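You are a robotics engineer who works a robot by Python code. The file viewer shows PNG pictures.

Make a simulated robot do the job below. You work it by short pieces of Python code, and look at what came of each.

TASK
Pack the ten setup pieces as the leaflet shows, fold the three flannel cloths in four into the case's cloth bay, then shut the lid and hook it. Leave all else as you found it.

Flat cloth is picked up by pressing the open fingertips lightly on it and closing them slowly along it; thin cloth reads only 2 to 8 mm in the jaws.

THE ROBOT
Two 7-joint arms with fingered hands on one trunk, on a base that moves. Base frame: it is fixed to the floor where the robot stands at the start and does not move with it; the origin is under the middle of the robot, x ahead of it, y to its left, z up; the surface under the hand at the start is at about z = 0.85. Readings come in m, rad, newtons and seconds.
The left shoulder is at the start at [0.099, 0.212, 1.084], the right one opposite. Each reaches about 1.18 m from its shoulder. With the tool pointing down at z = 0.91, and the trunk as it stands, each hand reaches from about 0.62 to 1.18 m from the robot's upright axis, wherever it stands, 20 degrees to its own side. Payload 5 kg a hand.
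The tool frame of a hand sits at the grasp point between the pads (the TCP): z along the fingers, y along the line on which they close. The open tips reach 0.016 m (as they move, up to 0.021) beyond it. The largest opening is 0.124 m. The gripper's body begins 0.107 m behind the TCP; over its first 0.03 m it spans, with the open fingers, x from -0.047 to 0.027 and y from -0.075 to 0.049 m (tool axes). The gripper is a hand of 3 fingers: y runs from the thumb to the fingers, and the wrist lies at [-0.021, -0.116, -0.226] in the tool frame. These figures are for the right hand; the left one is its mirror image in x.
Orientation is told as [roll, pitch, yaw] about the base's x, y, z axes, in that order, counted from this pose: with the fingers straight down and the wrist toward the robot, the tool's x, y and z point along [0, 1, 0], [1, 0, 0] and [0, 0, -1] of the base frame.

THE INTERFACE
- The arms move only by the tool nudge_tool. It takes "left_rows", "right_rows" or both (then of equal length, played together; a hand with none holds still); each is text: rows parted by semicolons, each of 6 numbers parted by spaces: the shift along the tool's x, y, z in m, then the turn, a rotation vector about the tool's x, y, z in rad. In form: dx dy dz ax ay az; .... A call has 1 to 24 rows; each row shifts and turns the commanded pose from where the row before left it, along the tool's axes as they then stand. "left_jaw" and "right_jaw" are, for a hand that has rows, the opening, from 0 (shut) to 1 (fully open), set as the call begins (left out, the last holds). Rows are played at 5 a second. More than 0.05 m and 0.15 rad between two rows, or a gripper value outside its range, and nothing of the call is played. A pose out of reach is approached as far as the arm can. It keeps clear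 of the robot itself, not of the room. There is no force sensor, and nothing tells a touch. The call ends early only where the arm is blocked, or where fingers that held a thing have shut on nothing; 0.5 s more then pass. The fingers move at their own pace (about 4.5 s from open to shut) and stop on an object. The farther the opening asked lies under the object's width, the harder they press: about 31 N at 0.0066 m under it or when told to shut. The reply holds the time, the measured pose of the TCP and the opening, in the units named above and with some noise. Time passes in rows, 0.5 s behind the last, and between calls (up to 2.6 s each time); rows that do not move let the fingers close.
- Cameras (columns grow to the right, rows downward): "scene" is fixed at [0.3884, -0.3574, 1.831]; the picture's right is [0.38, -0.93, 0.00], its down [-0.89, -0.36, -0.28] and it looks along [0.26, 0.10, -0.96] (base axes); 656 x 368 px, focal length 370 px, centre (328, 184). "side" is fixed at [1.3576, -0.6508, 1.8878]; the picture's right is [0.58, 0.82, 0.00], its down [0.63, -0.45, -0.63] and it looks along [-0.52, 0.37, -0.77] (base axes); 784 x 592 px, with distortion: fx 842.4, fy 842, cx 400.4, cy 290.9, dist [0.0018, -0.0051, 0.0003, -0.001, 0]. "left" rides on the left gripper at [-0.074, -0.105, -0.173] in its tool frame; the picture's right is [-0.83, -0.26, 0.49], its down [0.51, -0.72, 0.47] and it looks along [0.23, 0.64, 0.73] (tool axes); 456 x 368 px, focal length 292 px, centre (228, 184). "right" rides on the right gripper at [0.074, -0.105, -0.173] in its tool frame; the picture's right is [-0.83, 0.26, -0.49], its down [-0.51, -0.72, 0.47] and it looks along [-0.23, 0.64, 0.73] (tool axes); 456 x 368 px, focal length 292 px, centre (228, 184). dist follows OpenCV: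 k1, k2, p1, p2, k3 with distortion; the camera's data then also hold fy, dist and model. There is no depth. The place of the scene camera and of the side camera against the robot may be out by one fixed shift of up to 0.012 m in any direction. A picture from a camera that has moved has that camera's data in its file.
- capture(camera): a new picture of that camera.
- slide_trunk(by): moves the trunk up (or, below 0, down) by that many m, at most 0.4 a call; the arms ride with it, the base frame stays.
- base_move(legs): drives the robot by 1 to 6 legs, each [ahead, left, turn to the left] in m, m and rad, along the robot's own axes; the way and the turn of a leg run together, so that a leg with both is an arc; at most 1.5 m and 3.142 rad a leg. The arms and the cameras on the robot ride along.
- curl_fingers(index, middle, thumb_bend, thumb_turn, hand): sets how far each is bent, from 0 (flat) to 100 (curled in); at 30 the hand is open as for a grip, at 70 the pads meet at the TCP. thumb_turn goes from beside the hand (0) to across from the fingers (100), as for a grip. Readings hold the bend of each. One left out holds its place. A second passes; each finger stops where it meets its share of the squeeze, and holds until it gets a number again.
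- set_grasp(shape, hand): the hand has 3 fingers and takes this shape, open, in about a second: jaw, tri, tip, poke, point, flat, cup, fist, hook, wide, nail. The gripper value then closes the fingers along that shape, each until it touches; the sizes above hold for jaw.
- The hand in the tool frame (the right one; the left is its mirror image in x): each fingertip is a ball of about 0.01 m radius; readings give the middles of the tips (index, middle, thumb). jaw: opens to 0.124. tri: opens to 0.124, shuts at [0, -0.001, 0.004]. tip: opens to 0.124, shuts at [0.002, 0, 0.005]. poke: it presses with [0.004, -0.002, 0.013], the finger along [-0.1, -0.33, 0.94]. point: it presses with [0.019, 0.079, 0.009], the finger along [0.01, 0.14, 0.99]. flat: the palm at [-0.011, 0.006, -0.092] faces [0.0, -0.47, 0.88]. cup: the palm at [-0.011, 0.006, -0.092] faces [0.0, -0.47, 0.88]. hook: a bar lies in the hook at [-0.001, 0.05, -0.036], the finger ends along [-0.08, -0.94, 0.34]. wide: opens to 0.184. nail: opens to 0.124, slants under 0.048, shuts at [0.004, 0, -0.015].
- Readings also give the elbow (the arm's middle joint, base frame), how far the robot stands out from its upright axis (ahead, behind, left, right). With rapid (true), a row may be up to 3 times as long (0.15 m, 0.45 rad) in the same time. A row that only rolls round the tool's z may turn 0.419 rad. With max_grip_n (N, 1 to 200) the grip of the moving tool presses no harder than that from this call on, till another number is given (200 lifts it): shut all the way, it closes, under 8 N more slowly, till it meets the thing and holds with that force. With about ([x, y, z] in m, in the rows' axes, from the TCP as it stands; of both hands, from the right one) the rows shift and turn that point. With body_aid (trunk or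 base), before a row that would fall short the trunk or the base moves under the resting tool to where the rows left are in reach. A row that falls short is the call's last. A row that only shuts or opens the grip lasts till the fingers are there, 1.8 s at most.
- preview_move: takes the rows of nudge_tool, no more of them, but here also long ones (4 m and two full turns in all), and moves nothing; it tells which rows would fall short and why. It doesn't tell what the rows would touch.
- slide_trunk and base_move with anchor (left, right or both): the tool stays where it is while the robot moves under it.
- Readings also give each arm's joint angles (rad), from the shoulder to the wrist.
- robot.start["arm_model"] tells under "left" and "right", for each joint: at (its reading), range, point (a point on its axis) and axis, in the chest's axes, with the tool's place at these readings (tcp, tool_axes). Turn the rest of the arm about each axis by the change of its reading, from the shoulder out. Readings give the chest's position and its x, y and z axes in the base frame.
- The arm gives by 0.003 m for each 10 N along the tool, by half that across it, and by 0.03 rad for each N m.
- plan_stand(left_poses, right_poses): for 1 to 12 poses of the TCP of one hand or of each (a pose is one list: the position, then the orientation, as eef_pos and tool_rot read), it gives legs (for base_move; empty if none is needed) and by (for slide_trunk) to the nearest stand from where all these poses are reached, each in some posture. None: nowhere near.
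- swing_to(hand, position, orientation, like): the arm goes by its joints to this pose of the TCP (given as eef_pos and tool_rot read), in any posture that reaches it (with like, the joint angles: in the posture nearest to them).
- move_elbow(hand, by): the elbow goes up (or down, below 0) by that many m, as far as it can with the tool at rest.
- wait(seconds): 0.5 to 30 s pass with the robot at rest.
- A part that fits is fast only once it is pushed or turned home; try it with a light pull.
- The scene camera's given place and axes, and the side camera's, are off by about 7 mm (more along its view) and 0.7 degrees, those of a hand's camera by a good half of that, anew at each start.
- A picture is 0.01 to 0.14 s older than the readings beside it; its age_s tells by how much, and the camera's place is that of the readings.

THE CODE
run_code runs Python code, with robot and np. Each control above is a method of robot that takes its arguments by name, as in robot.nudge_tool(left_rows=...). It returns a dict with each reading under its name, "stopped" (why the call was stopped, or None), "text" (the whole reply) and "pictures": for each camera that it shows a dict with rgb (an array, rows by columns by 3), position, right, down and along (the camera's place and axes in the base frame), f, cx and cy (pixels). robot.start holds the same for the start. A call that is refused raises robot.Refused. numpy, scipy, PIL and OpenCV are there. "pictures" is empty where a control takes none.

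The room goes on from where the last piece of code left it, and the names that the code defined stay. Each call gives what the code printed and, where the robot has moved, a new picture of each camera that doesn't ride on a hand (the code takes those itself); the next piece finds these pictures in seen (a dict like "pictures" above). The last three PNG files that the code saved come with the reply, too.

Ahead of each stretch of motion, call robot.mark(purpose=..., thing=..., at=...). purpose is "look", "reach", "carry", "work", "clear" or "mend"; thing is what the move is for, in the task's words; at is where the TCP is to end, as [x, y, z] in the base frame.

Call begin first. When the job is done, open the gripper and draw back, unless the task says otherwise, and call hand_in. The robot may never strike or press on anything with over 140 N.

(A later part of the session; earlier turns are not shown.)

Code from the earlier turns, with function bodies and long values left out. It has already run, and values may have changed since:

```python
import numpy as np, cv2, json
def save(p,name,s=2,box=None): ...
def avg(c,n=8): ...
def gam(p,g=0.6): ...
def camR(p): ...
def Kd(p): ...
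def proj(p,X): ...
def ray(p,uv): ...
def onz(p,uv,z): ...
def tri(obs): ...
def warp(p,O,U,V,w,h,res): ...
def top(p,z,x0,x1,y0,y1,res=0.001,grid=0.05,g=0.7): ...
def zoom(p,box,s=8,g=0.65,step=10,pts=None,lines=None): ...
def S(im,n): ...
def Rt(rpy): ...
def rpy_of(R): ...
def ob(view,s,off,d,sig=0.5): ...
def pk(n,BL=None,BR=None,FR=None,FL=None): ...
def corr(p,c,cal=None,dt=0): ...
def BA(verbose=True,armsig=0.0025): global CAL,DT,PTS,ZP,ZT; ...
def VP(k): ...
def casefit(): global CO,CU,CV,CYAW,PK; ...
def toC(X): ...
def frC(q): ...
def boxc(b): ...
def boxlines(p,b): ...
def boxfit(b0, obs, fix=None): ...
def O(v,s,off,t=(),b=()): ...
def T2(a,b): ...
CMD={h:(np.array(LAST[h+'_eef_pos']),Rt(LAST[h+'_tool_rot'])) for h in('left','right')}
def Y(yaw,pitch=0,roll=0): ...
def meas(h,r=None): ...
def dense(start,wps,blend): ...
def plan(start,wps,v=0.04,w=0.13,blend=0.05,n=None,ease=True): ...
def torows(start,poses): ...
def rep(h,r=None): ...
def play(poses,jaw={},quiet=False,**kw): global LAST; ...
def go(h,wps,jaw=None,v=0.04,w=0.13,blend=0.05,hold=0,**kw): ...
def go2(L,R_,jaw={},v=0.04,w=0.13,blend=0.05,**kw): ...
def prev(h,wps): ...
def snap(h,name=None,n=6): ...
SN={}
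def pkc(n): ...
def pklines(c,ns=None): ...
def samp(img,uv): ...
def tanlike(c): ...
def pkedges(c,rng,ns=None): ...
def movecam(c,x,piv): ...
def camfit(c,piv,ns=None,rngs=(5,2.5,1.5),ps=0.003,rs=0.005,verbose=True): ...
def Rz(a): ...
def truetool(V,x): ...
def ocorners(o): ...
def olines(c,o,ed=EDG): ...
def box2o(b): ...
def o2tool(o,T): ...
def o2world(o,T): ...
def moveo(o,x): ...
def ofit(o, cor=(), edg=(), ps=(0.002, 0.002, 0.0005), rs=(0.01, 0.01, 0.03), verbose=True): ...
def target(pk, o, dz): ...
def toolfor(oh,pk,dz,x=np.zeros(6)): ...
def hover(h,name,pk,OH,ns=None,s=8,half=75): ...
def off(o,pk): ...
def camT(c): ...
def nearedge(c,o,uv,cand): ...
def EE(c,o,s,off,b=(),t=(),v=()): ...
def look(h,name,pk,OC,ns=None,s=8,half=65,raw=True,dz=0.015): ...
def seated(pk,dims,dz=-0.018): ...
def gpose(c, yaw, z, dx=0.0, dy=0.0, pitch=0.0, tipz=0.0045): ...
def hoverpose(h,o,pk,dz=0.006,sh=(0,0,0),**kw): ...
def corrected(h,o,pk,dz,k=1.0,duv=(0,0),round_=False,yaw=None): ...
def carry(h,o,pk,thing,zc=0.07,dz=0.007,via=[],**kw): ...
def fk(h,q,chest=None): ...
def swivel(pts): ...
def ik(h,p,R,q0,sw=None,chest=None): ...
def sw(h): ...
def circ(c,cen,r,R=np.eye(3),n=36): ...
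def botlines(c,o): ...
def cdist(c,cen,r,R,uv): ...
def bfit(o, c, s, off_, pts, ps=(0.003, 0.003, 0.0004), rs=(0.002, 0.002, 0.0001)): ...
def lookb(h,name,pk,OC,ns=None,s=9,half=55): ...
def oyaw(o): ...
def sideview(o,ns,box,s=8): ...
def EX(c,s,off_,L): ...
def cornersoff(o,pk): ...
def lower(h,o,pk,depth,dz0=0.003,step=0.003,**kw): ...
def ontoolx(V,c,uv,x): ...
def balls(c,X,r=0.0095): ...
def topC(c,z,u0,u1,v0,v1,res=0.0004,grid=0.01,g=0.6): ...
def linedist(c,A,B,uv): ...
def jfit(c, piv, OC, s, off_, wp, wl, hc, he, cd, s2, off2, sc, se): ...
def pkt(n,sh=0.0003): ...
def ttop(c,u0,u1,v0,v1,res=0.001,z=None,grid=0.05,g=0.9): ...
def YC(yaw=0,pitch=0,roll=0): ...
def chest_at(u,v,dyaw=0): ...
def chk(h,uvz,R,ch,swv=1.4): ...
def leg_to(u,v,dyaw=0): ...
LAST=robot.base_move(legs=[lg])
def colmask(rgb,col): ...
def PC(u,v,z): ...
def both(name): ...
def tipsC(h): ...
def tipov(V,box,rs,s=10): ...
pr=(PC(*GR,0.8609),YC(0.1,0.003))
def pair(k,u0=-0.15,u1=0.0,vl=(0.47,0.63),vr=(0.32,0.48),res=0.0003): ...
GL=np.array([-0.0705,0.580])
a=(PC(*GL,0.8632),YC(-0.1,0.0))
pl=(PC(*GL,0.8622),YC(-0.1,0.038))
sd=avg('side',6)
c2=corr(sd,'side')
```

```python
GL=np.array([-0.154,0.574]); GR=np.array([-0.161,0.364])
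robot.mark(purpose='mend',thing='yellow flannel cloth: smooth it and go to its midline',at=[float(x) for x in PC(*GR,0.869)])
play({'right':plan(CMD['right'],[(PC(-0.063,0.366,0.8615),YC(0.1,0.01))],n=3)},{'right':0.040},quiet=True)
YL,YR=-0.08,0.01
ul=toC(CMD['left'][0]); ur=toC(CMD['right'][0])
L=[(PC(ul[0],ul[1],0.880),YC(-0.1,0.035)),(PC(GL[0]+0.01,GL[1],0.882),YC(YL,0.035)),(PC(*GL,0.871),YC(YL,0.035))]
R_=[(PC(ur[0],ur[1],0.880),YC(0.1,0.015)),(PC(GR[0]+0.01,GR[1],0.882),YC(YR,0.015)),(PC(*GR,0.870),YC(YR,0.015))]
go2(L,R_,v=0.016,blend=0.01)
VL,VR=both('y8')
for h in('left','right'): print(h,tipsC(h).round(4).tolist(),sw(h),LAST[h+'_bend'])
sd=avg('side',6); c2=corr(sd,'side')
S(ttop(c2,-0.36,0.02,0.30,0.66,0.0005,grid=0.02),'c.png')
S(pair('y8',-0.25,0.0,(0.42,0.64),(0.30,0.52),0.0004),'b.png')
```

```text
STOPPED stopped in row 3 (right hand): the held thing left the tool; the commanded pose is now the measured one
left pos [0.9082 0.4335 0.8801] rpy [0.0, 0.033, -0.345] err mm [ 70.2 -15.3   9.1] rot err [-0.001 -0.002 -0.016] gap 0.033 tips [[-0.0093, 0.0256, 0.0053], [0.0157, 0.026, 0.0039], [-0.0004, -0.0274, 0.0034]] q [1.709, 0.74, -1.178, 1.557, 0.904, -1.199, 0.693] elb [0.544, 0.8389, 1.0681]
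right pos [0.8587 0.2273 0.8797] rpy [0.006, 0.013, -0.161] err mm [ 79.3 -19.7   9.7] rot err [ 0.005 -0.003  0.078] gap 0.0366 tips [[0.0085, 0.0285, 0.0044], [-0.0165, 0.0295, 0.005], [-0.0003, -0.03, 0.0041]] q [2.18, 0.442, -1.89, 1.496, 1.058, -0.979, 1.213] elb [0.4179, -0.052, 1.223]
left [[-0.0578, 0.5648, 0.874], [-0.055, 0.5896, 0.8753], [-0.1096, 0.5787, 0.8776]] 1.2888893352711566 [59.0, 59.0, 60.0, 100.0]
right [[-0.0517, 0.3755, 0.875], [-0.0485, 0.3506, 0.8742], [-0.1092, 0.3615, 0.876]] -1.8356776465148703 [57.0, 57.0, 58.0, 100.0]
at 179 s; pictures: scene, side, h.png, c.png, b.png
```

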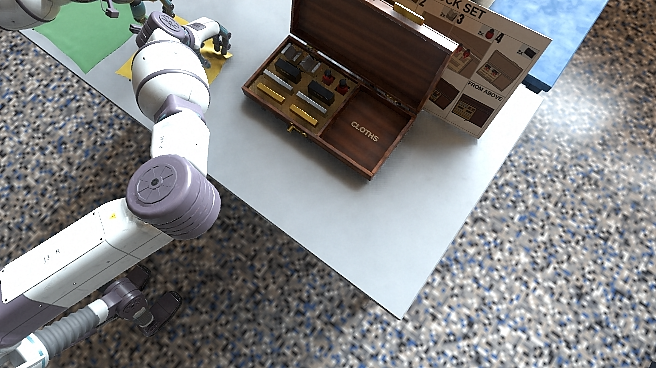

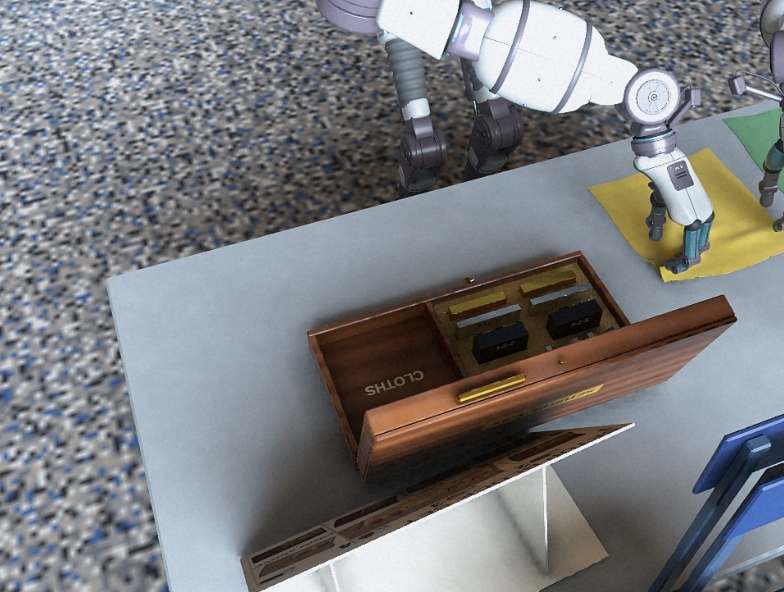

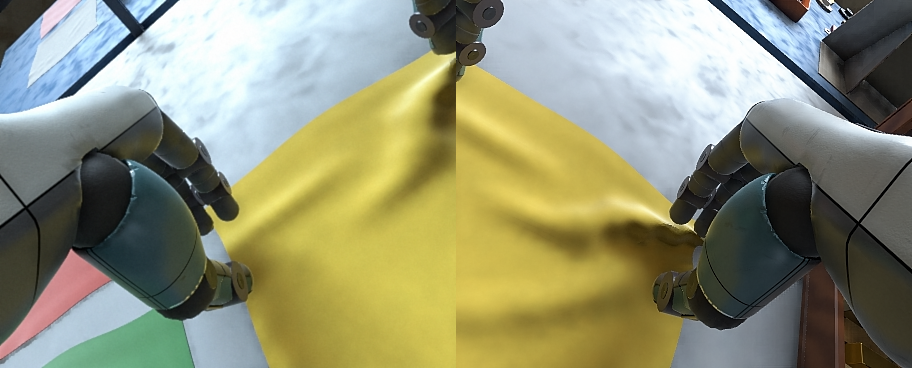

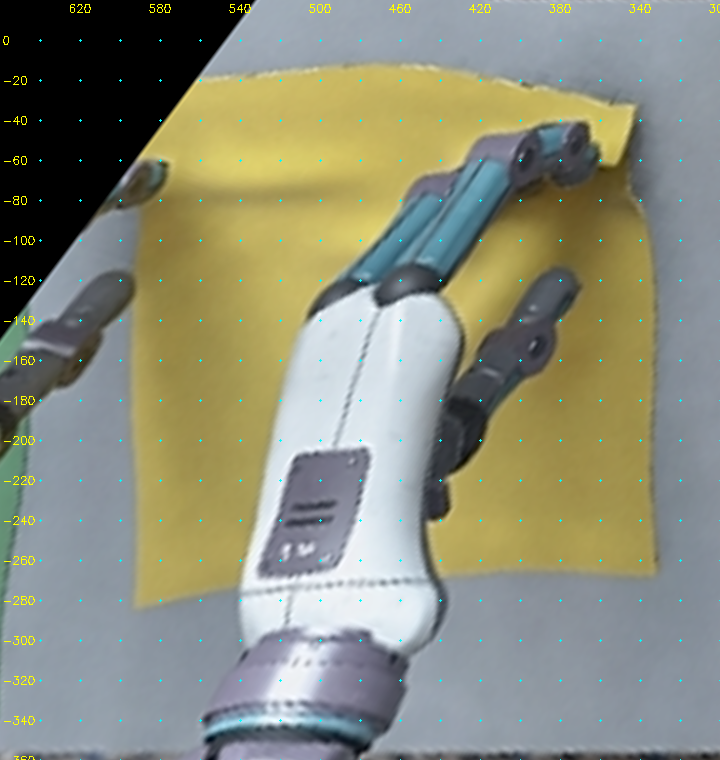

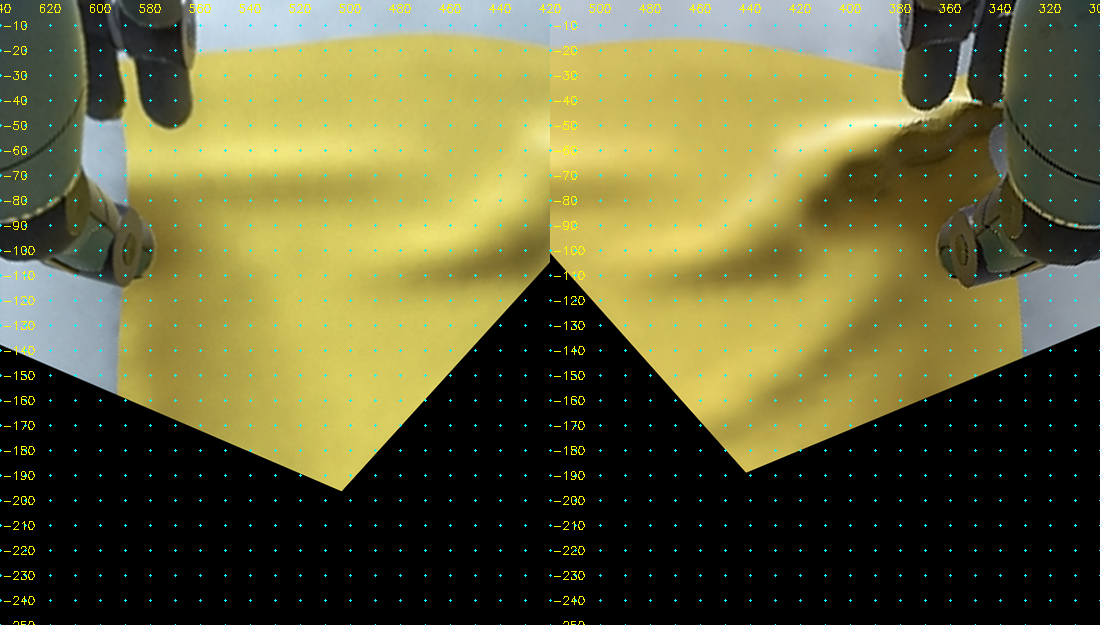

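```python
sd=avg('side',8)
S(zoom(sd,(630,200,784,300),s=7,step=50,g=0.8),'a.png')
VL,VR=both('y9')
S(np.hstack([np.array(zoom(VL['p'],(376,0,456,150),s=5,step=50)),np.array(zoom(VR['p'],(130,170,290,320),s=5,step=50))]),'z.png')
```

```text
at 179 s; pictures: a.png, h.png, z.png
```

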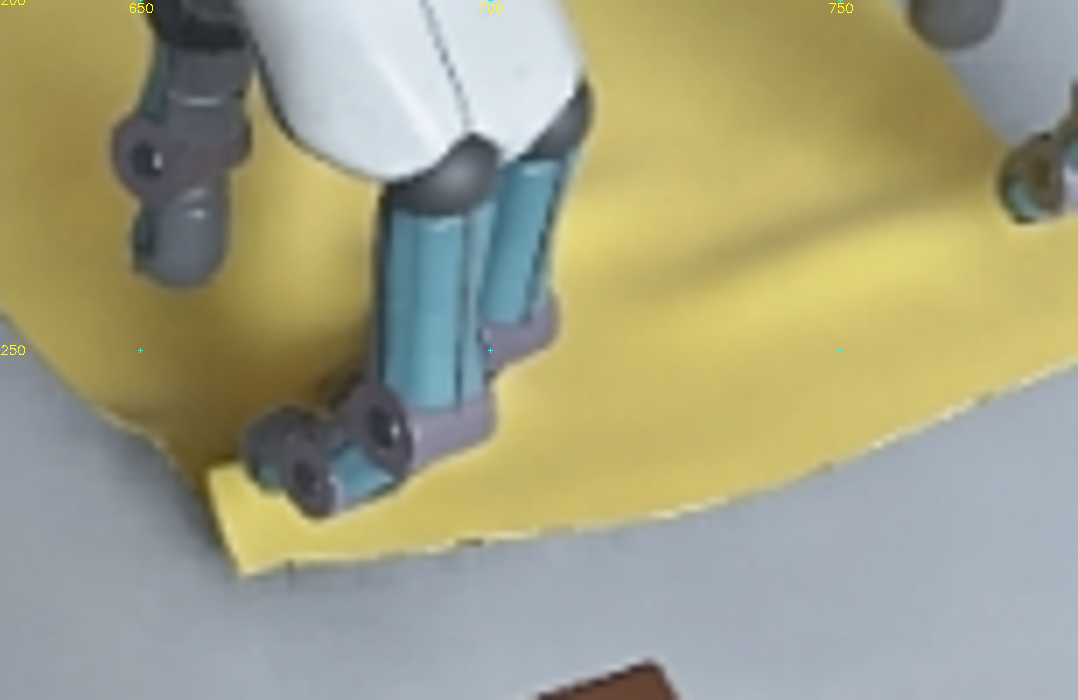

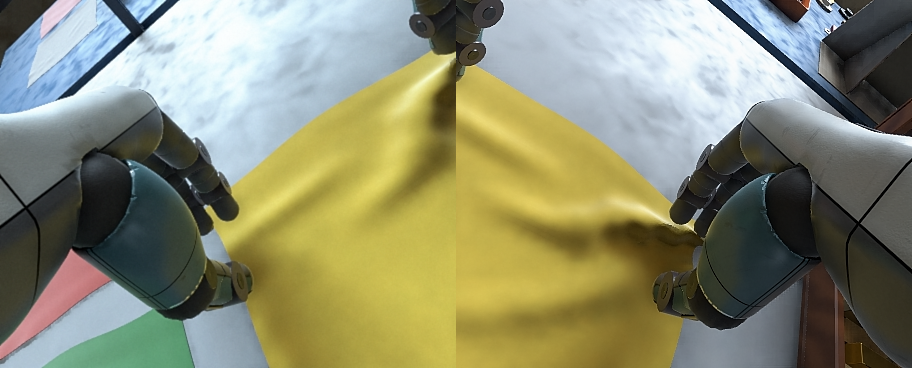

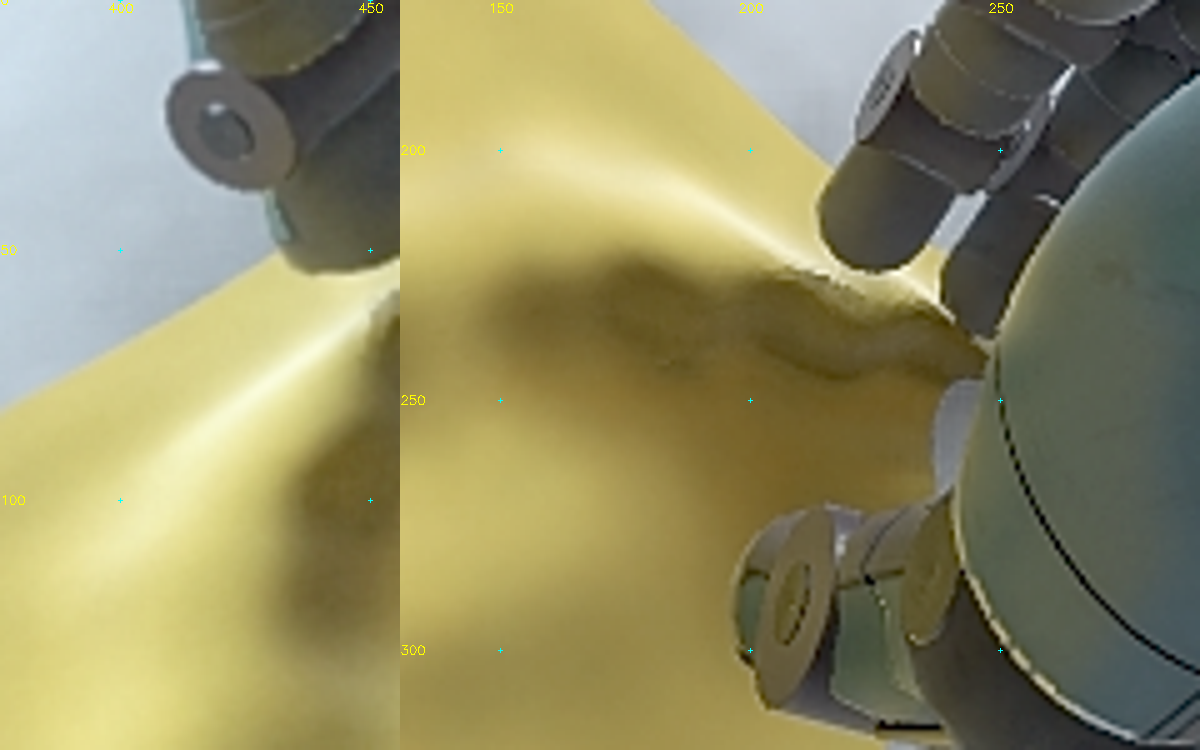

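```python
GL=np.array([-0.1485,0.567]); GR=np.array([-0.137,0.359]); YL,YR=0.0,0.11
robot.mark(purpose='reach',thing='yellow flannel cloth, midline',at=[float(x) for x in PC(*GR,0.861)])
ul=toC(CMD['left'][0]); ur=toC(CMD['right'][0])
L=[(PC(ul[0]-0.012,ul[1],0.893),YC(-0.07,0.035)),(PC(GL[0]+0.004,GL[1],0.890),YC(YL,0.035)),(PC(*GL,0.870),YC(YL,0.035))]
R_=[(PC(ur[0]-0.004,ur[1],0.893),YC(0.1,0.015)),(PC(GR[0]+0.004,GR[1],0.890),YC(YR,0.015)),(PC(*GR,0.869),YC(YR,0.015))]
go2(L,R_,jaw={'left':0.042,'right':0.042},v=0.016,blend=0.015)
VL,VR=both('y10')
for h in('left','right'): print(h,tipsC(h).round(4).tolist(),sw(h),LAST[h+'_bend'])
sd=avg('side',6); c2=corr(sd,'side')
S(ttop(c2,-0.36,0.02,0.30,0.66,0.0005,grid=0.02),'c.png')
S(pair('y10',-0.25,0.0,(0.42,0.64),(0.30,0.52),0.0004),'b.png')
```

```text
left pos [0.8424 0.441  0.8693] rpy [0.0, 0.031, -0.249] err mm [ 0.8  0.3 -0.7] rot err [-0.001 -0.004  0.   ] gap 0.0399 tips [[-0.0092, 0.0295, 0.0046], [0.0152, 0.0302, 0.0053], [0.0, -0.0315, 0.004]] q [1.66, 0.815, -1.189, 1.773, 0.81, -1.292, 0.925] elb [0.5239, 0.872, 1.06]
right pos [0.8021 0.2359 0.8684] rpy [0.002, 0.016, -0.143] err mm [ 0.7 -0.4 -0.6] rot err [ 0.002  0.001 -0.004] gap 0.0402 tips [[0.0079, 0.0294, 0.0045], [-0.0164, 0.0307, 0.0047], [0.0, -0.0321, 0.004]] q [2.18, 0.511, -1.899, 1.677, 0.977, -1.026, 1.312] elb [0.3979, -0.079, 1.2222]
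left [[-0.1185, 0.5583, 0.8638], [-0.1178, 0.5827, 0.8631], [-0.1794, 0.5675, 0.8663]] 1.3140072564864689 [56.0, 57.0, 57.0, 100.0]
right [[-0.1079, 0.3698, 0.8634], [-0.1041, 0.3458, 0.8632], [-0.1682, 0.3554, 0.8649]] -1.8253970470412781 [56.0, 56.0, 57.0, 100.0]
at 181 s; pictures: scene, side, h.png, c.png, b.png
```

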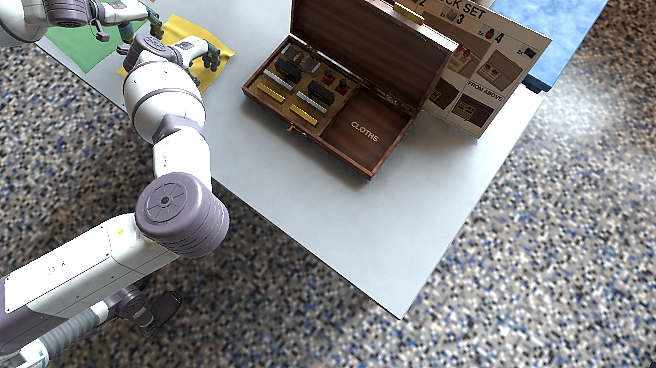

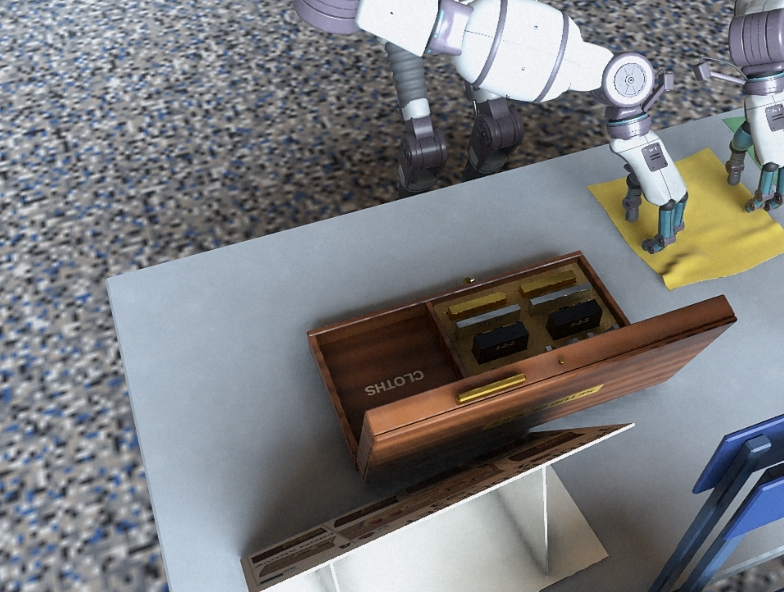

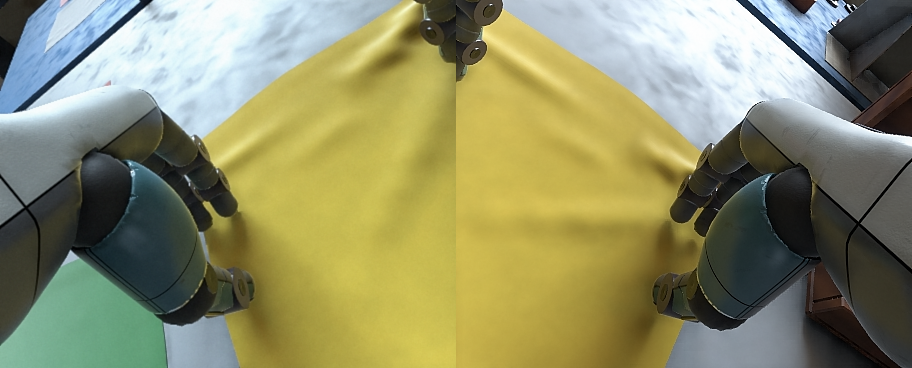

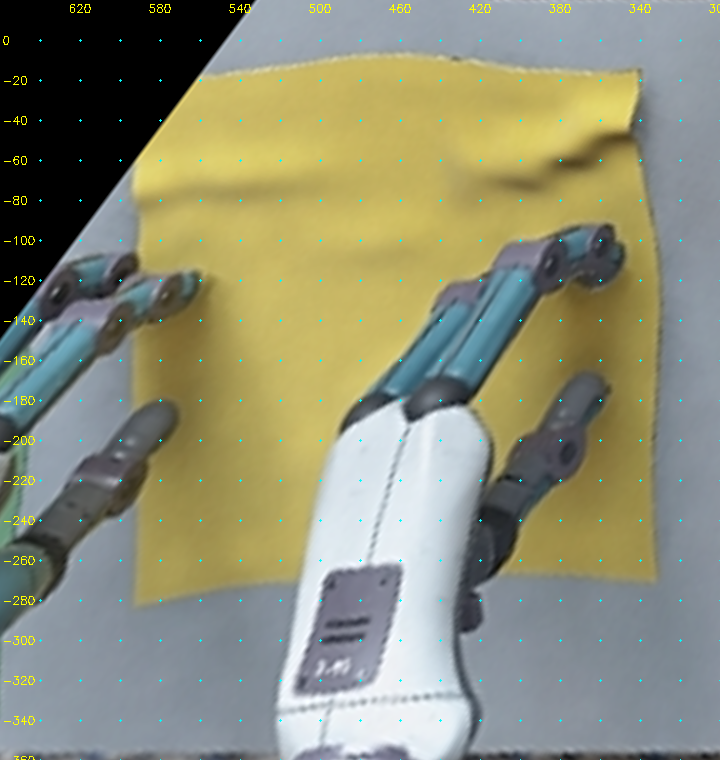

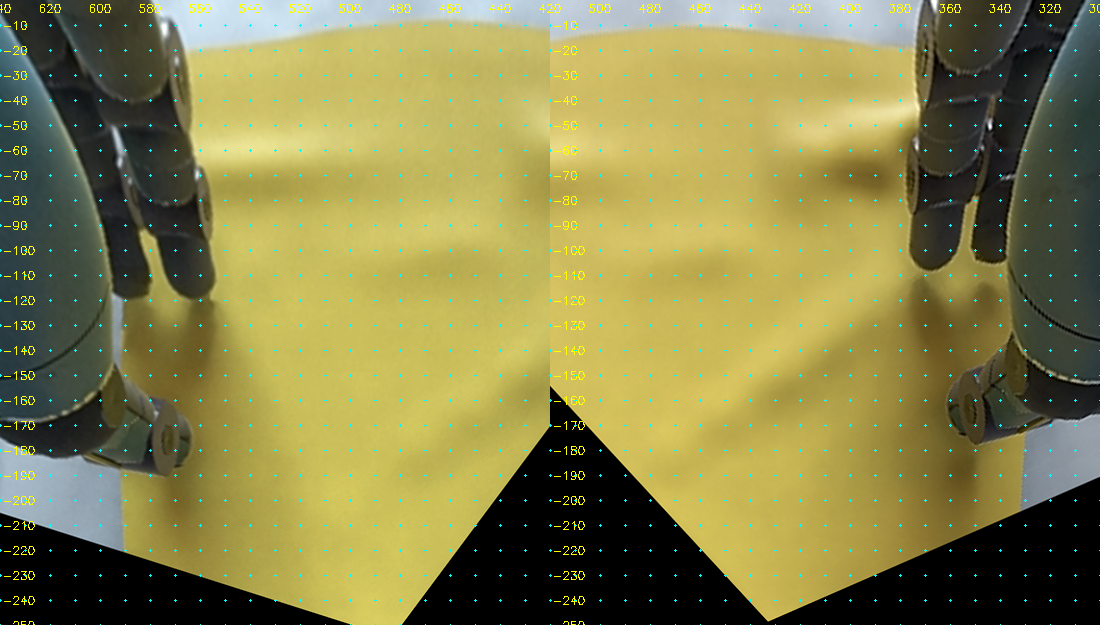

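```python
GL=np.array([-0.1495,0.566]); GR=np.array([-0.140,0.359])
pl=(PC(*GL,0.8618),YC(YL,0.035)); pr=(PC(*GR,0.8605),YC(YR,0.015))
go2([pl],[pr],v=0.005)
for h in('left','right'): print(h,tipsC(h).round(4).tolist())
robot.mark(purpose='work',thing='yellow flannel cloth: pinch its midline',at=[float(x) for x in pr[0]])
play({'left':[pl]*7,'right':[pr]*7},{'left':0,'right':0})
VL,VR=both('y11')
for h in('left','right'): print(h,tipsC(h).round(4).tolist(),sw(h),LAST[h+'_bend'])
sd=avg('side',6); c2=corr(sd,'side')
S(ttop(c2,-0.36,0.02,0.30,0.66,0.0005,grid=0.02),'c.png')
S(pair('y11',-0.25,0.0,(0.42,0.64),(0.30,0.52),0.0004),'b.png')
```

```text
left pos [0.8416 0.4399 0.8651] rpy [0.0, 0.022, -0.248] err mm [ 1.2 -0.   3.3] rot err [-0.003 -0.013  0.001] gap 0.0402 tips [[-0.0081, 0.03, 0.0045], [0.0152, 0.0302, 0.0053], [0.0, -0.0315, 0.004]] q [1.653, 0.813, -1.189, 1.775, 0.796, -1.285, 0.93] elb [0.523, 0.8719, 1.0571]
right pos [0.7997 0.2371 0.8632] rpy [0.002, 0.009, -0.143] err mm [1.2 0.1 2.7] rot err [ 0.001 -0.006 -0.004] gap 0.0408 tips [[0.0083, 0.0305, 0.0043], [-0.0163, 0.0304, 0.005], [0.0, -0.0321, 0.004]] q [2.182, 0.51, -1.913, 1.684, 0.962, -1.019, 1.335] elb [0.3981, -0.0789, 1.221]
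left [[-0.1184, 0.5582, 0.8599], [-0.1183, 0.5815, 0.8591], [-0.1799, 0.5662, 0.8618]]
right [[-0.1095, 0.3709, 0.8586], [-0.107, 0.3464, 0.8579], [-0.1708, 0.356, 0.8595]]
left pos [0.841  0.4404 0.8645] rpy [0.002, 0.032, -0.25] err mm [0.6 0.5 2.7] rot err [ 0.001 -0.003 -0.001] gap 0.0 tips [[-0.0098, 0.0038, 0.0044], [0.0151, 0.0039, 0.0046], [-0.0006, -0.0072, 0.0037]] q [1.655, 0.813, -1.19, 1.772, 0.805, -1.29, 0.925] elb [0.5238, 0.8709, 1.0572]
right pos [0.7993 0.237  0.8639] rpy [0.002, 0.012, -0.143] err mm [ 0.8 -0.   3.4] rot err [ 0.002 -0.003 -0.004] gap 0.0 tips [[0.0084, 0.0057, 0.0061], [-0.0152, 0.0, 0.0034], [-0.0011, -0.0071, 0.0038]] q [2.183, 0.511, -1.913, 1.684, 0.969, -1.019, 1.33] elb [0.3981, -0.0789, 1.221]
left [[-0.1454, 0.5568, 0.86], [-0.1453, 0.5817, 0.8598], [-0.1563, 0.566, 0.861]] 1.3140143140988578 [71.0, 71.0, 70.0, 100.0]
right [[-0.1345, 0.3682, 0.8577], [-0.1377, 0.3441, 0.8605], [-0.1462, 0.3574, 0.8602]] -1.835748439434289 [69.0, 72.0, 70.0, 100.0]
at 185 s; pictures: scene, side, h.png, c.png, b.png
```

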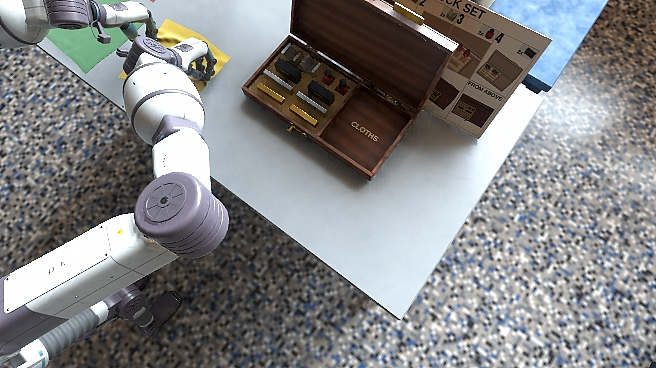

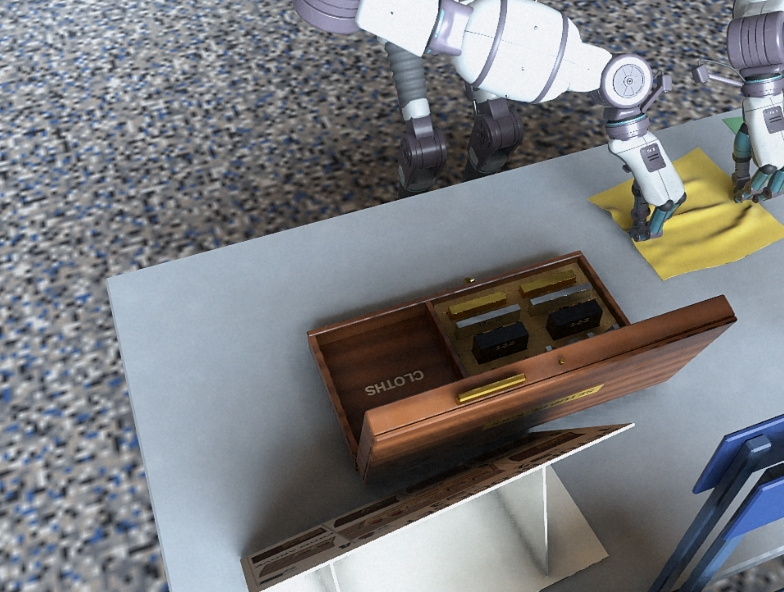

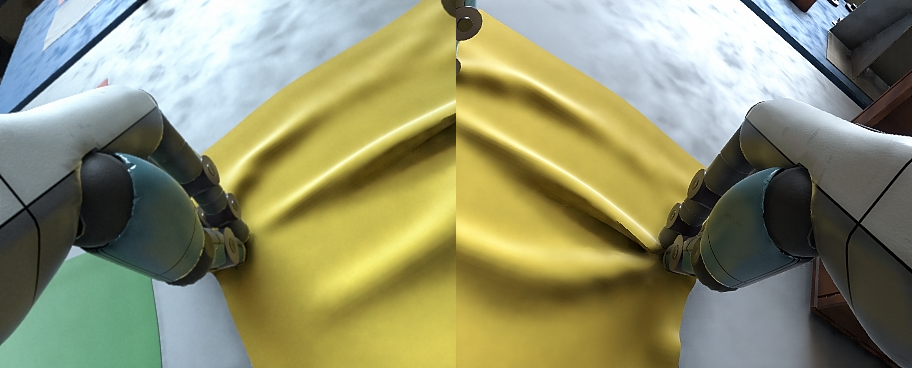

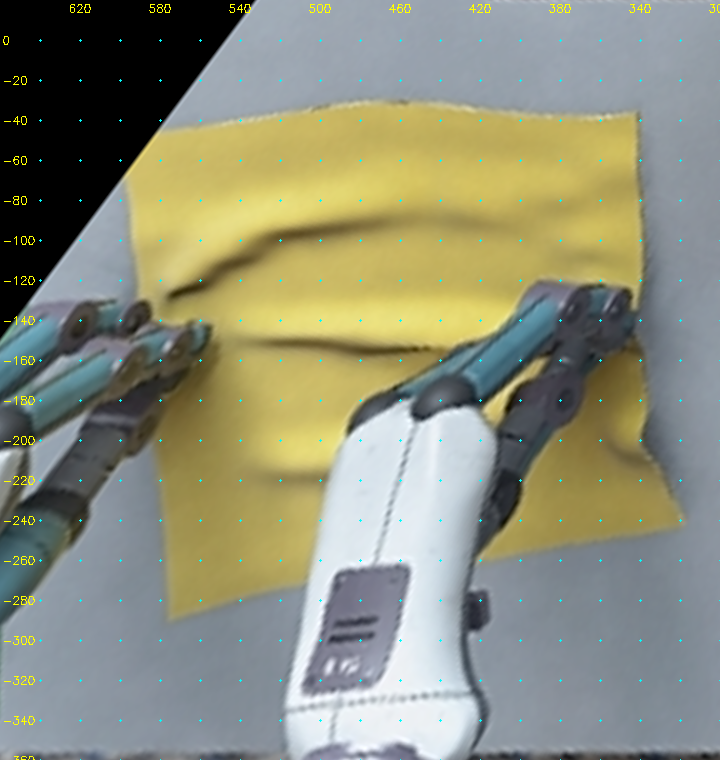

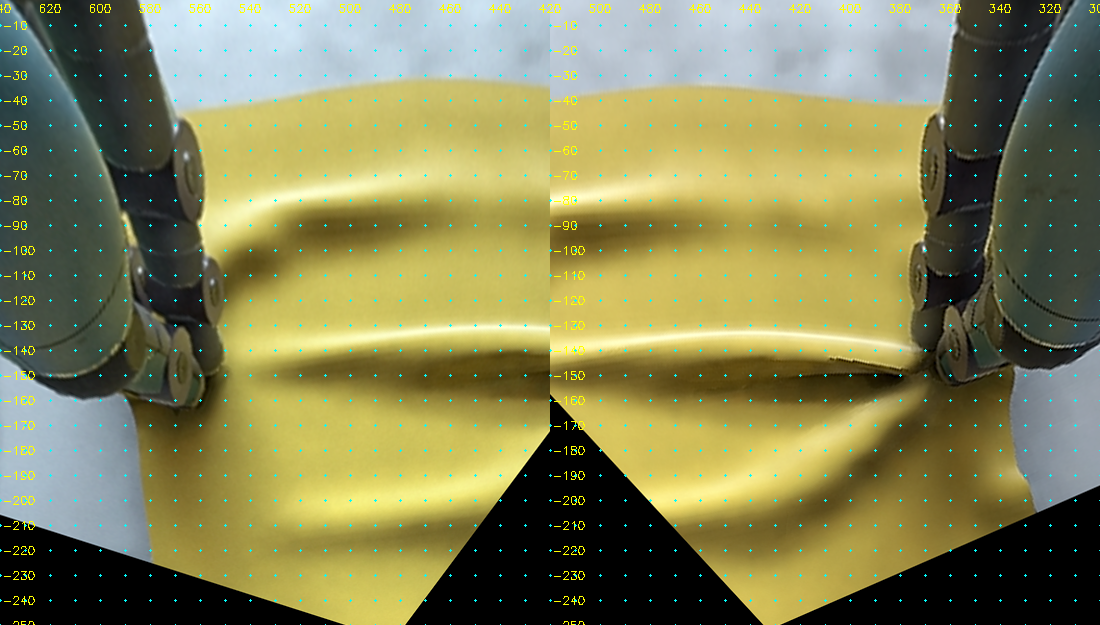

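```python
robot.mark(purpose='mend',thing='yellow flannel cloth: left pinch anew',at=[float(x) for x in pl[0]])
play({'left':[pl]*6},{'left':0.042},quiet=True)
pl=(PC(*GL,0.8606),YC(YL,0.019))
play({'left':[pl]})
print(tipsC('left').round(4).tolist())
VL,VR=both('y12')
sd=avg('side',6); c2=corr(sd,'side')
S(ttop(c2,-0.36,0.02,0.30,0.66,0.0005,grid=0.02),'c.png')
S(pair('y12',-0.25,0.0,(0.42,0.64),(0.30,0.52),0.0004),'b.png')
```

```text
left pos [0.8408 0.4402 0.8647] rpy [0.004, 0.009, -0.253] err mm [0.4 0.3 4.1] rot err [ 0.001 -0.011 -0.004] gap 0.0405 tips [[-0.0083, 0.0287, 0.0039], [0.0151, 0.0302, 0.005], [0.0, -0.0322, 0.0046]] q [1.648, 0.819, -1.19, 1.785, 0.78, -1.278, 0.935] elb [0.5219, 0.874, 1.056]
[[-0.1205, 0.558, 0.8605], [-0.1189, 0.5814, 0.8595], [-0.1814, 0.5665, 0.8604]]
at 189 s; pictures: scene, side, h.png, c.png, b.png
```

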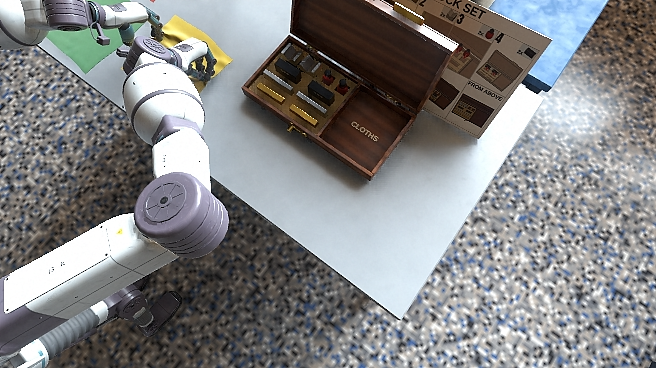

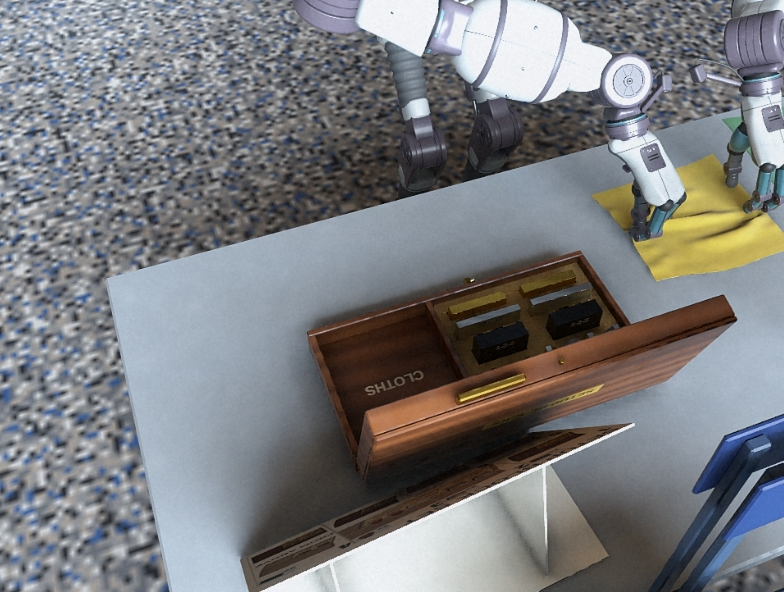

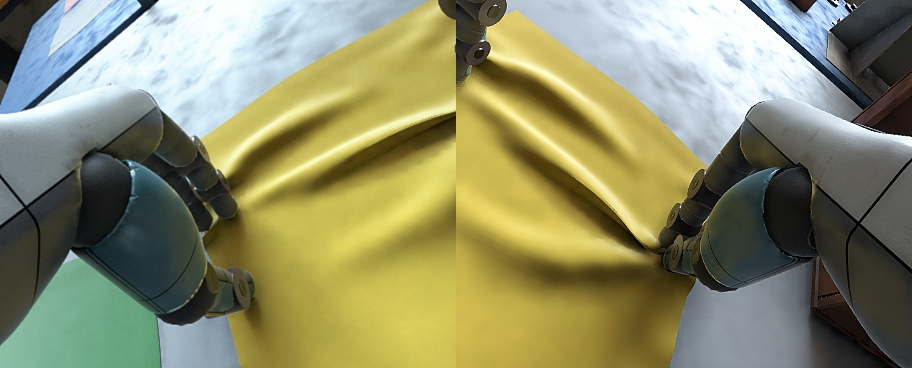

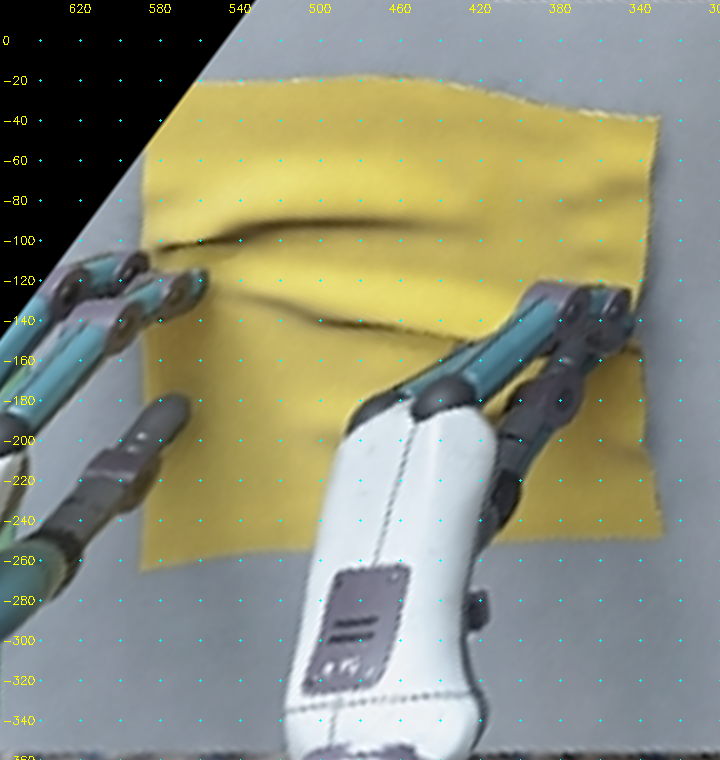

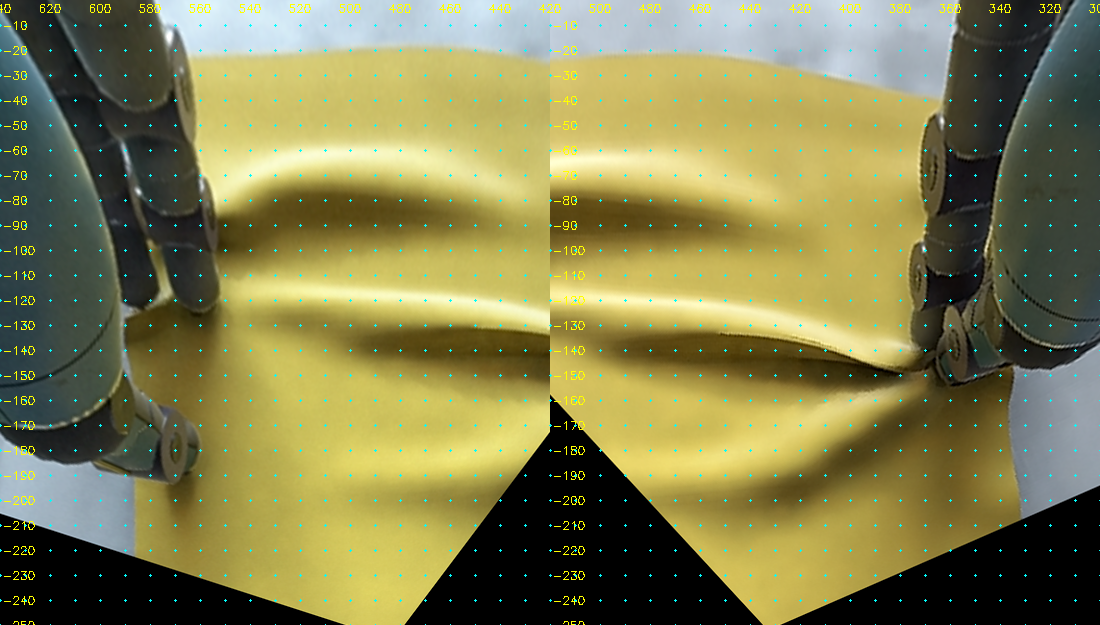

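```python
a=(PC(*GL,0.8655),YC(YL,-0.09)); b=(PC(*GL,0.8668),YC(YL,-0.09))
play({'left':[a]},quiet=True)
pl=(PC(*GL,0.8612),YC(YL,0.008))
play({'left':[a,(PC(*GL,0.866),YC(YL,-0.09)),(PC(*GL,0.8664),YC(YL,-0.09)),b,b,b,(PC(*GL,0.8645),YC(YL,-0.04)),pl]},{'left':0.074})
print(tipsC('left').round(4).tolist())
VL,VR=both('y13')
sd=avg('side',6); c2=corr(sd,'side')
S(ttop(c2,-0.36,0.02,0.30,0.66,0.0005,grid=0.02),'c.png')
S(pair('y13',-0.25,0.0,(0.42,0.64),(0.30,0.52),0.0004),'b.png')
```

```text
left pos [0.8408 0.4399 0.8646] rpy [0.002, 0.0, -0.255] err mm [ 0.4 -0.   3.4] rot err [-0.    -0.008 -0.006] gap 0.0738 tips [[-0.0075, 0.0464, 0.005], [0.0163, 0.0457, 0.0039], [0.0, -0.0455, 0.0037]] q [1.639, 0.82, -1.182, 1.791, 0.77, -1.272, 0.935] elb [0.5201, 0.875, 1.053]
[[-0.1027, 0.5583, 0.8596], [-0.1033, 0.5821, 0.8607], [-0.1946, 0.5663, 0.8609]]
at 192 s; pictures: scene, side, h.png, c.png, b.png
```

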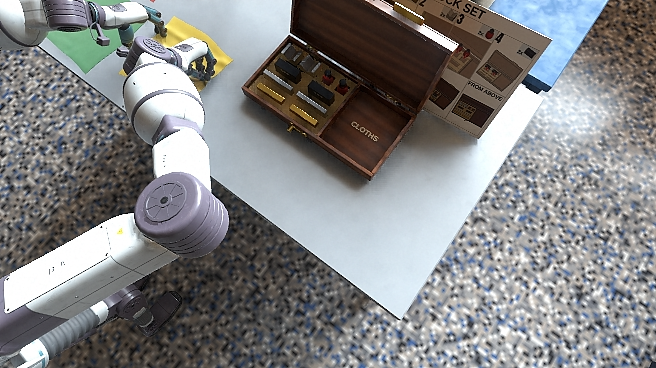

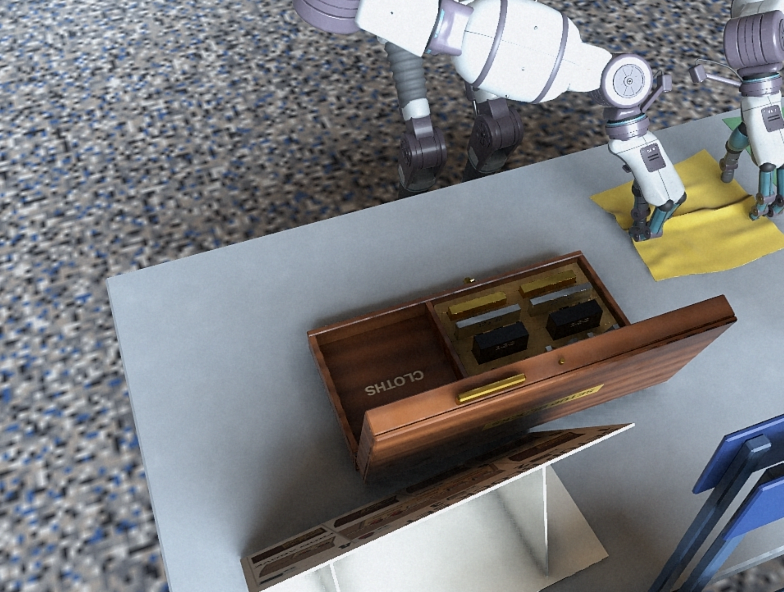

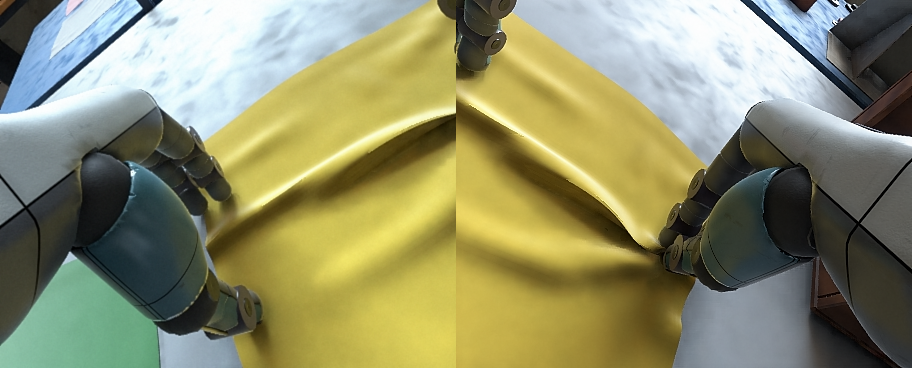

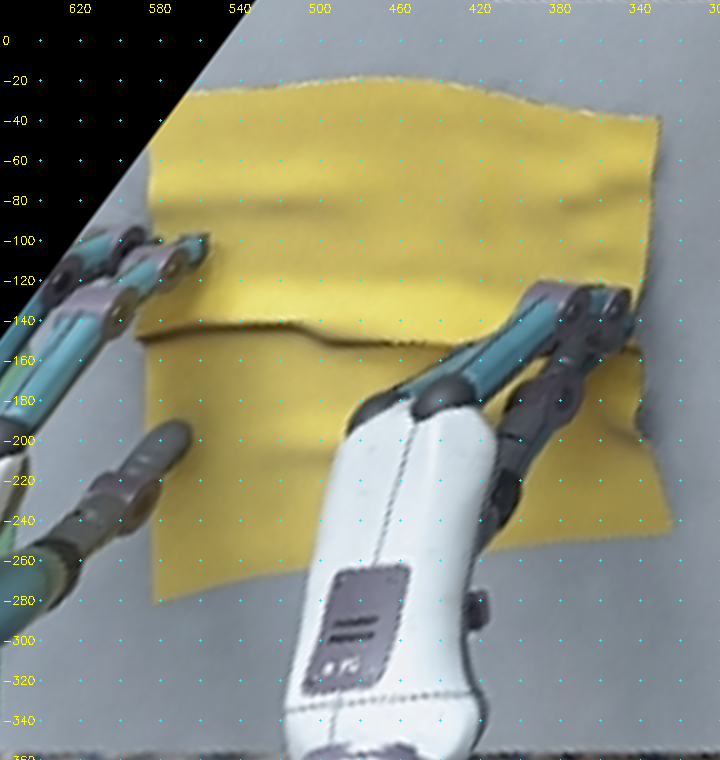

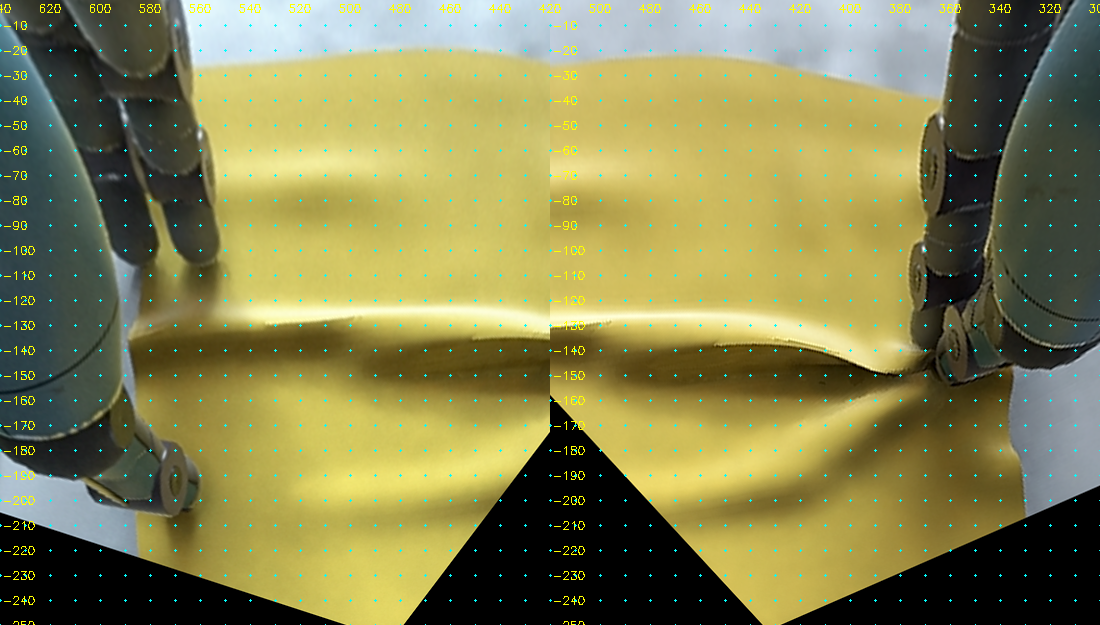

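```python
robot.mark(purpose='work',thing='yellow flannel cloth: pinch its midline',at=[float(x) for x in pl[0]])
pl=(PC(*GL,0.8608),YC(YL,0.010))
play({'left':[pl]*3},{'left':0.048})
print(tipsC('left').round(4).tolist())
VL,VR=both('y14')
sd=avg('side',6); c2=corr(sd,'side')
S(ttop(c2,-0.36,0.02,0.30,0.66,0.0005,grid=0.02),'c.png')
S(pair('y14',-0.25,0.0,(0.42,0.64),(0.30,0.52),0.0004),'b.png')
```

```text
left pos [0.841  0.4399 0.8608] rpy [0.002, 0.002, -0.255] err mm [ 0.6 -0.   0. ] rot err [-0.    -0.008 -0.006] gap 0.033 tips [[-0.0086, 0.0162, 0.0006], [0.0159, 0.0232, 0.0016], [-0.0035, -0.0052, -0.0027]] q [1.635, 0.82, -1.183, 1.789, 0.768, -1.271, 0.935] elb [0.52, 0.875, 1.052]
[[-0.1327, 0.5574, 0.8602], [-0.1256, 0.5819, 0.8592], [-0.1541, 0.5626, 0.8635]]
at 194 s; pictures: scene, side, h.png, c.png, b.png
```

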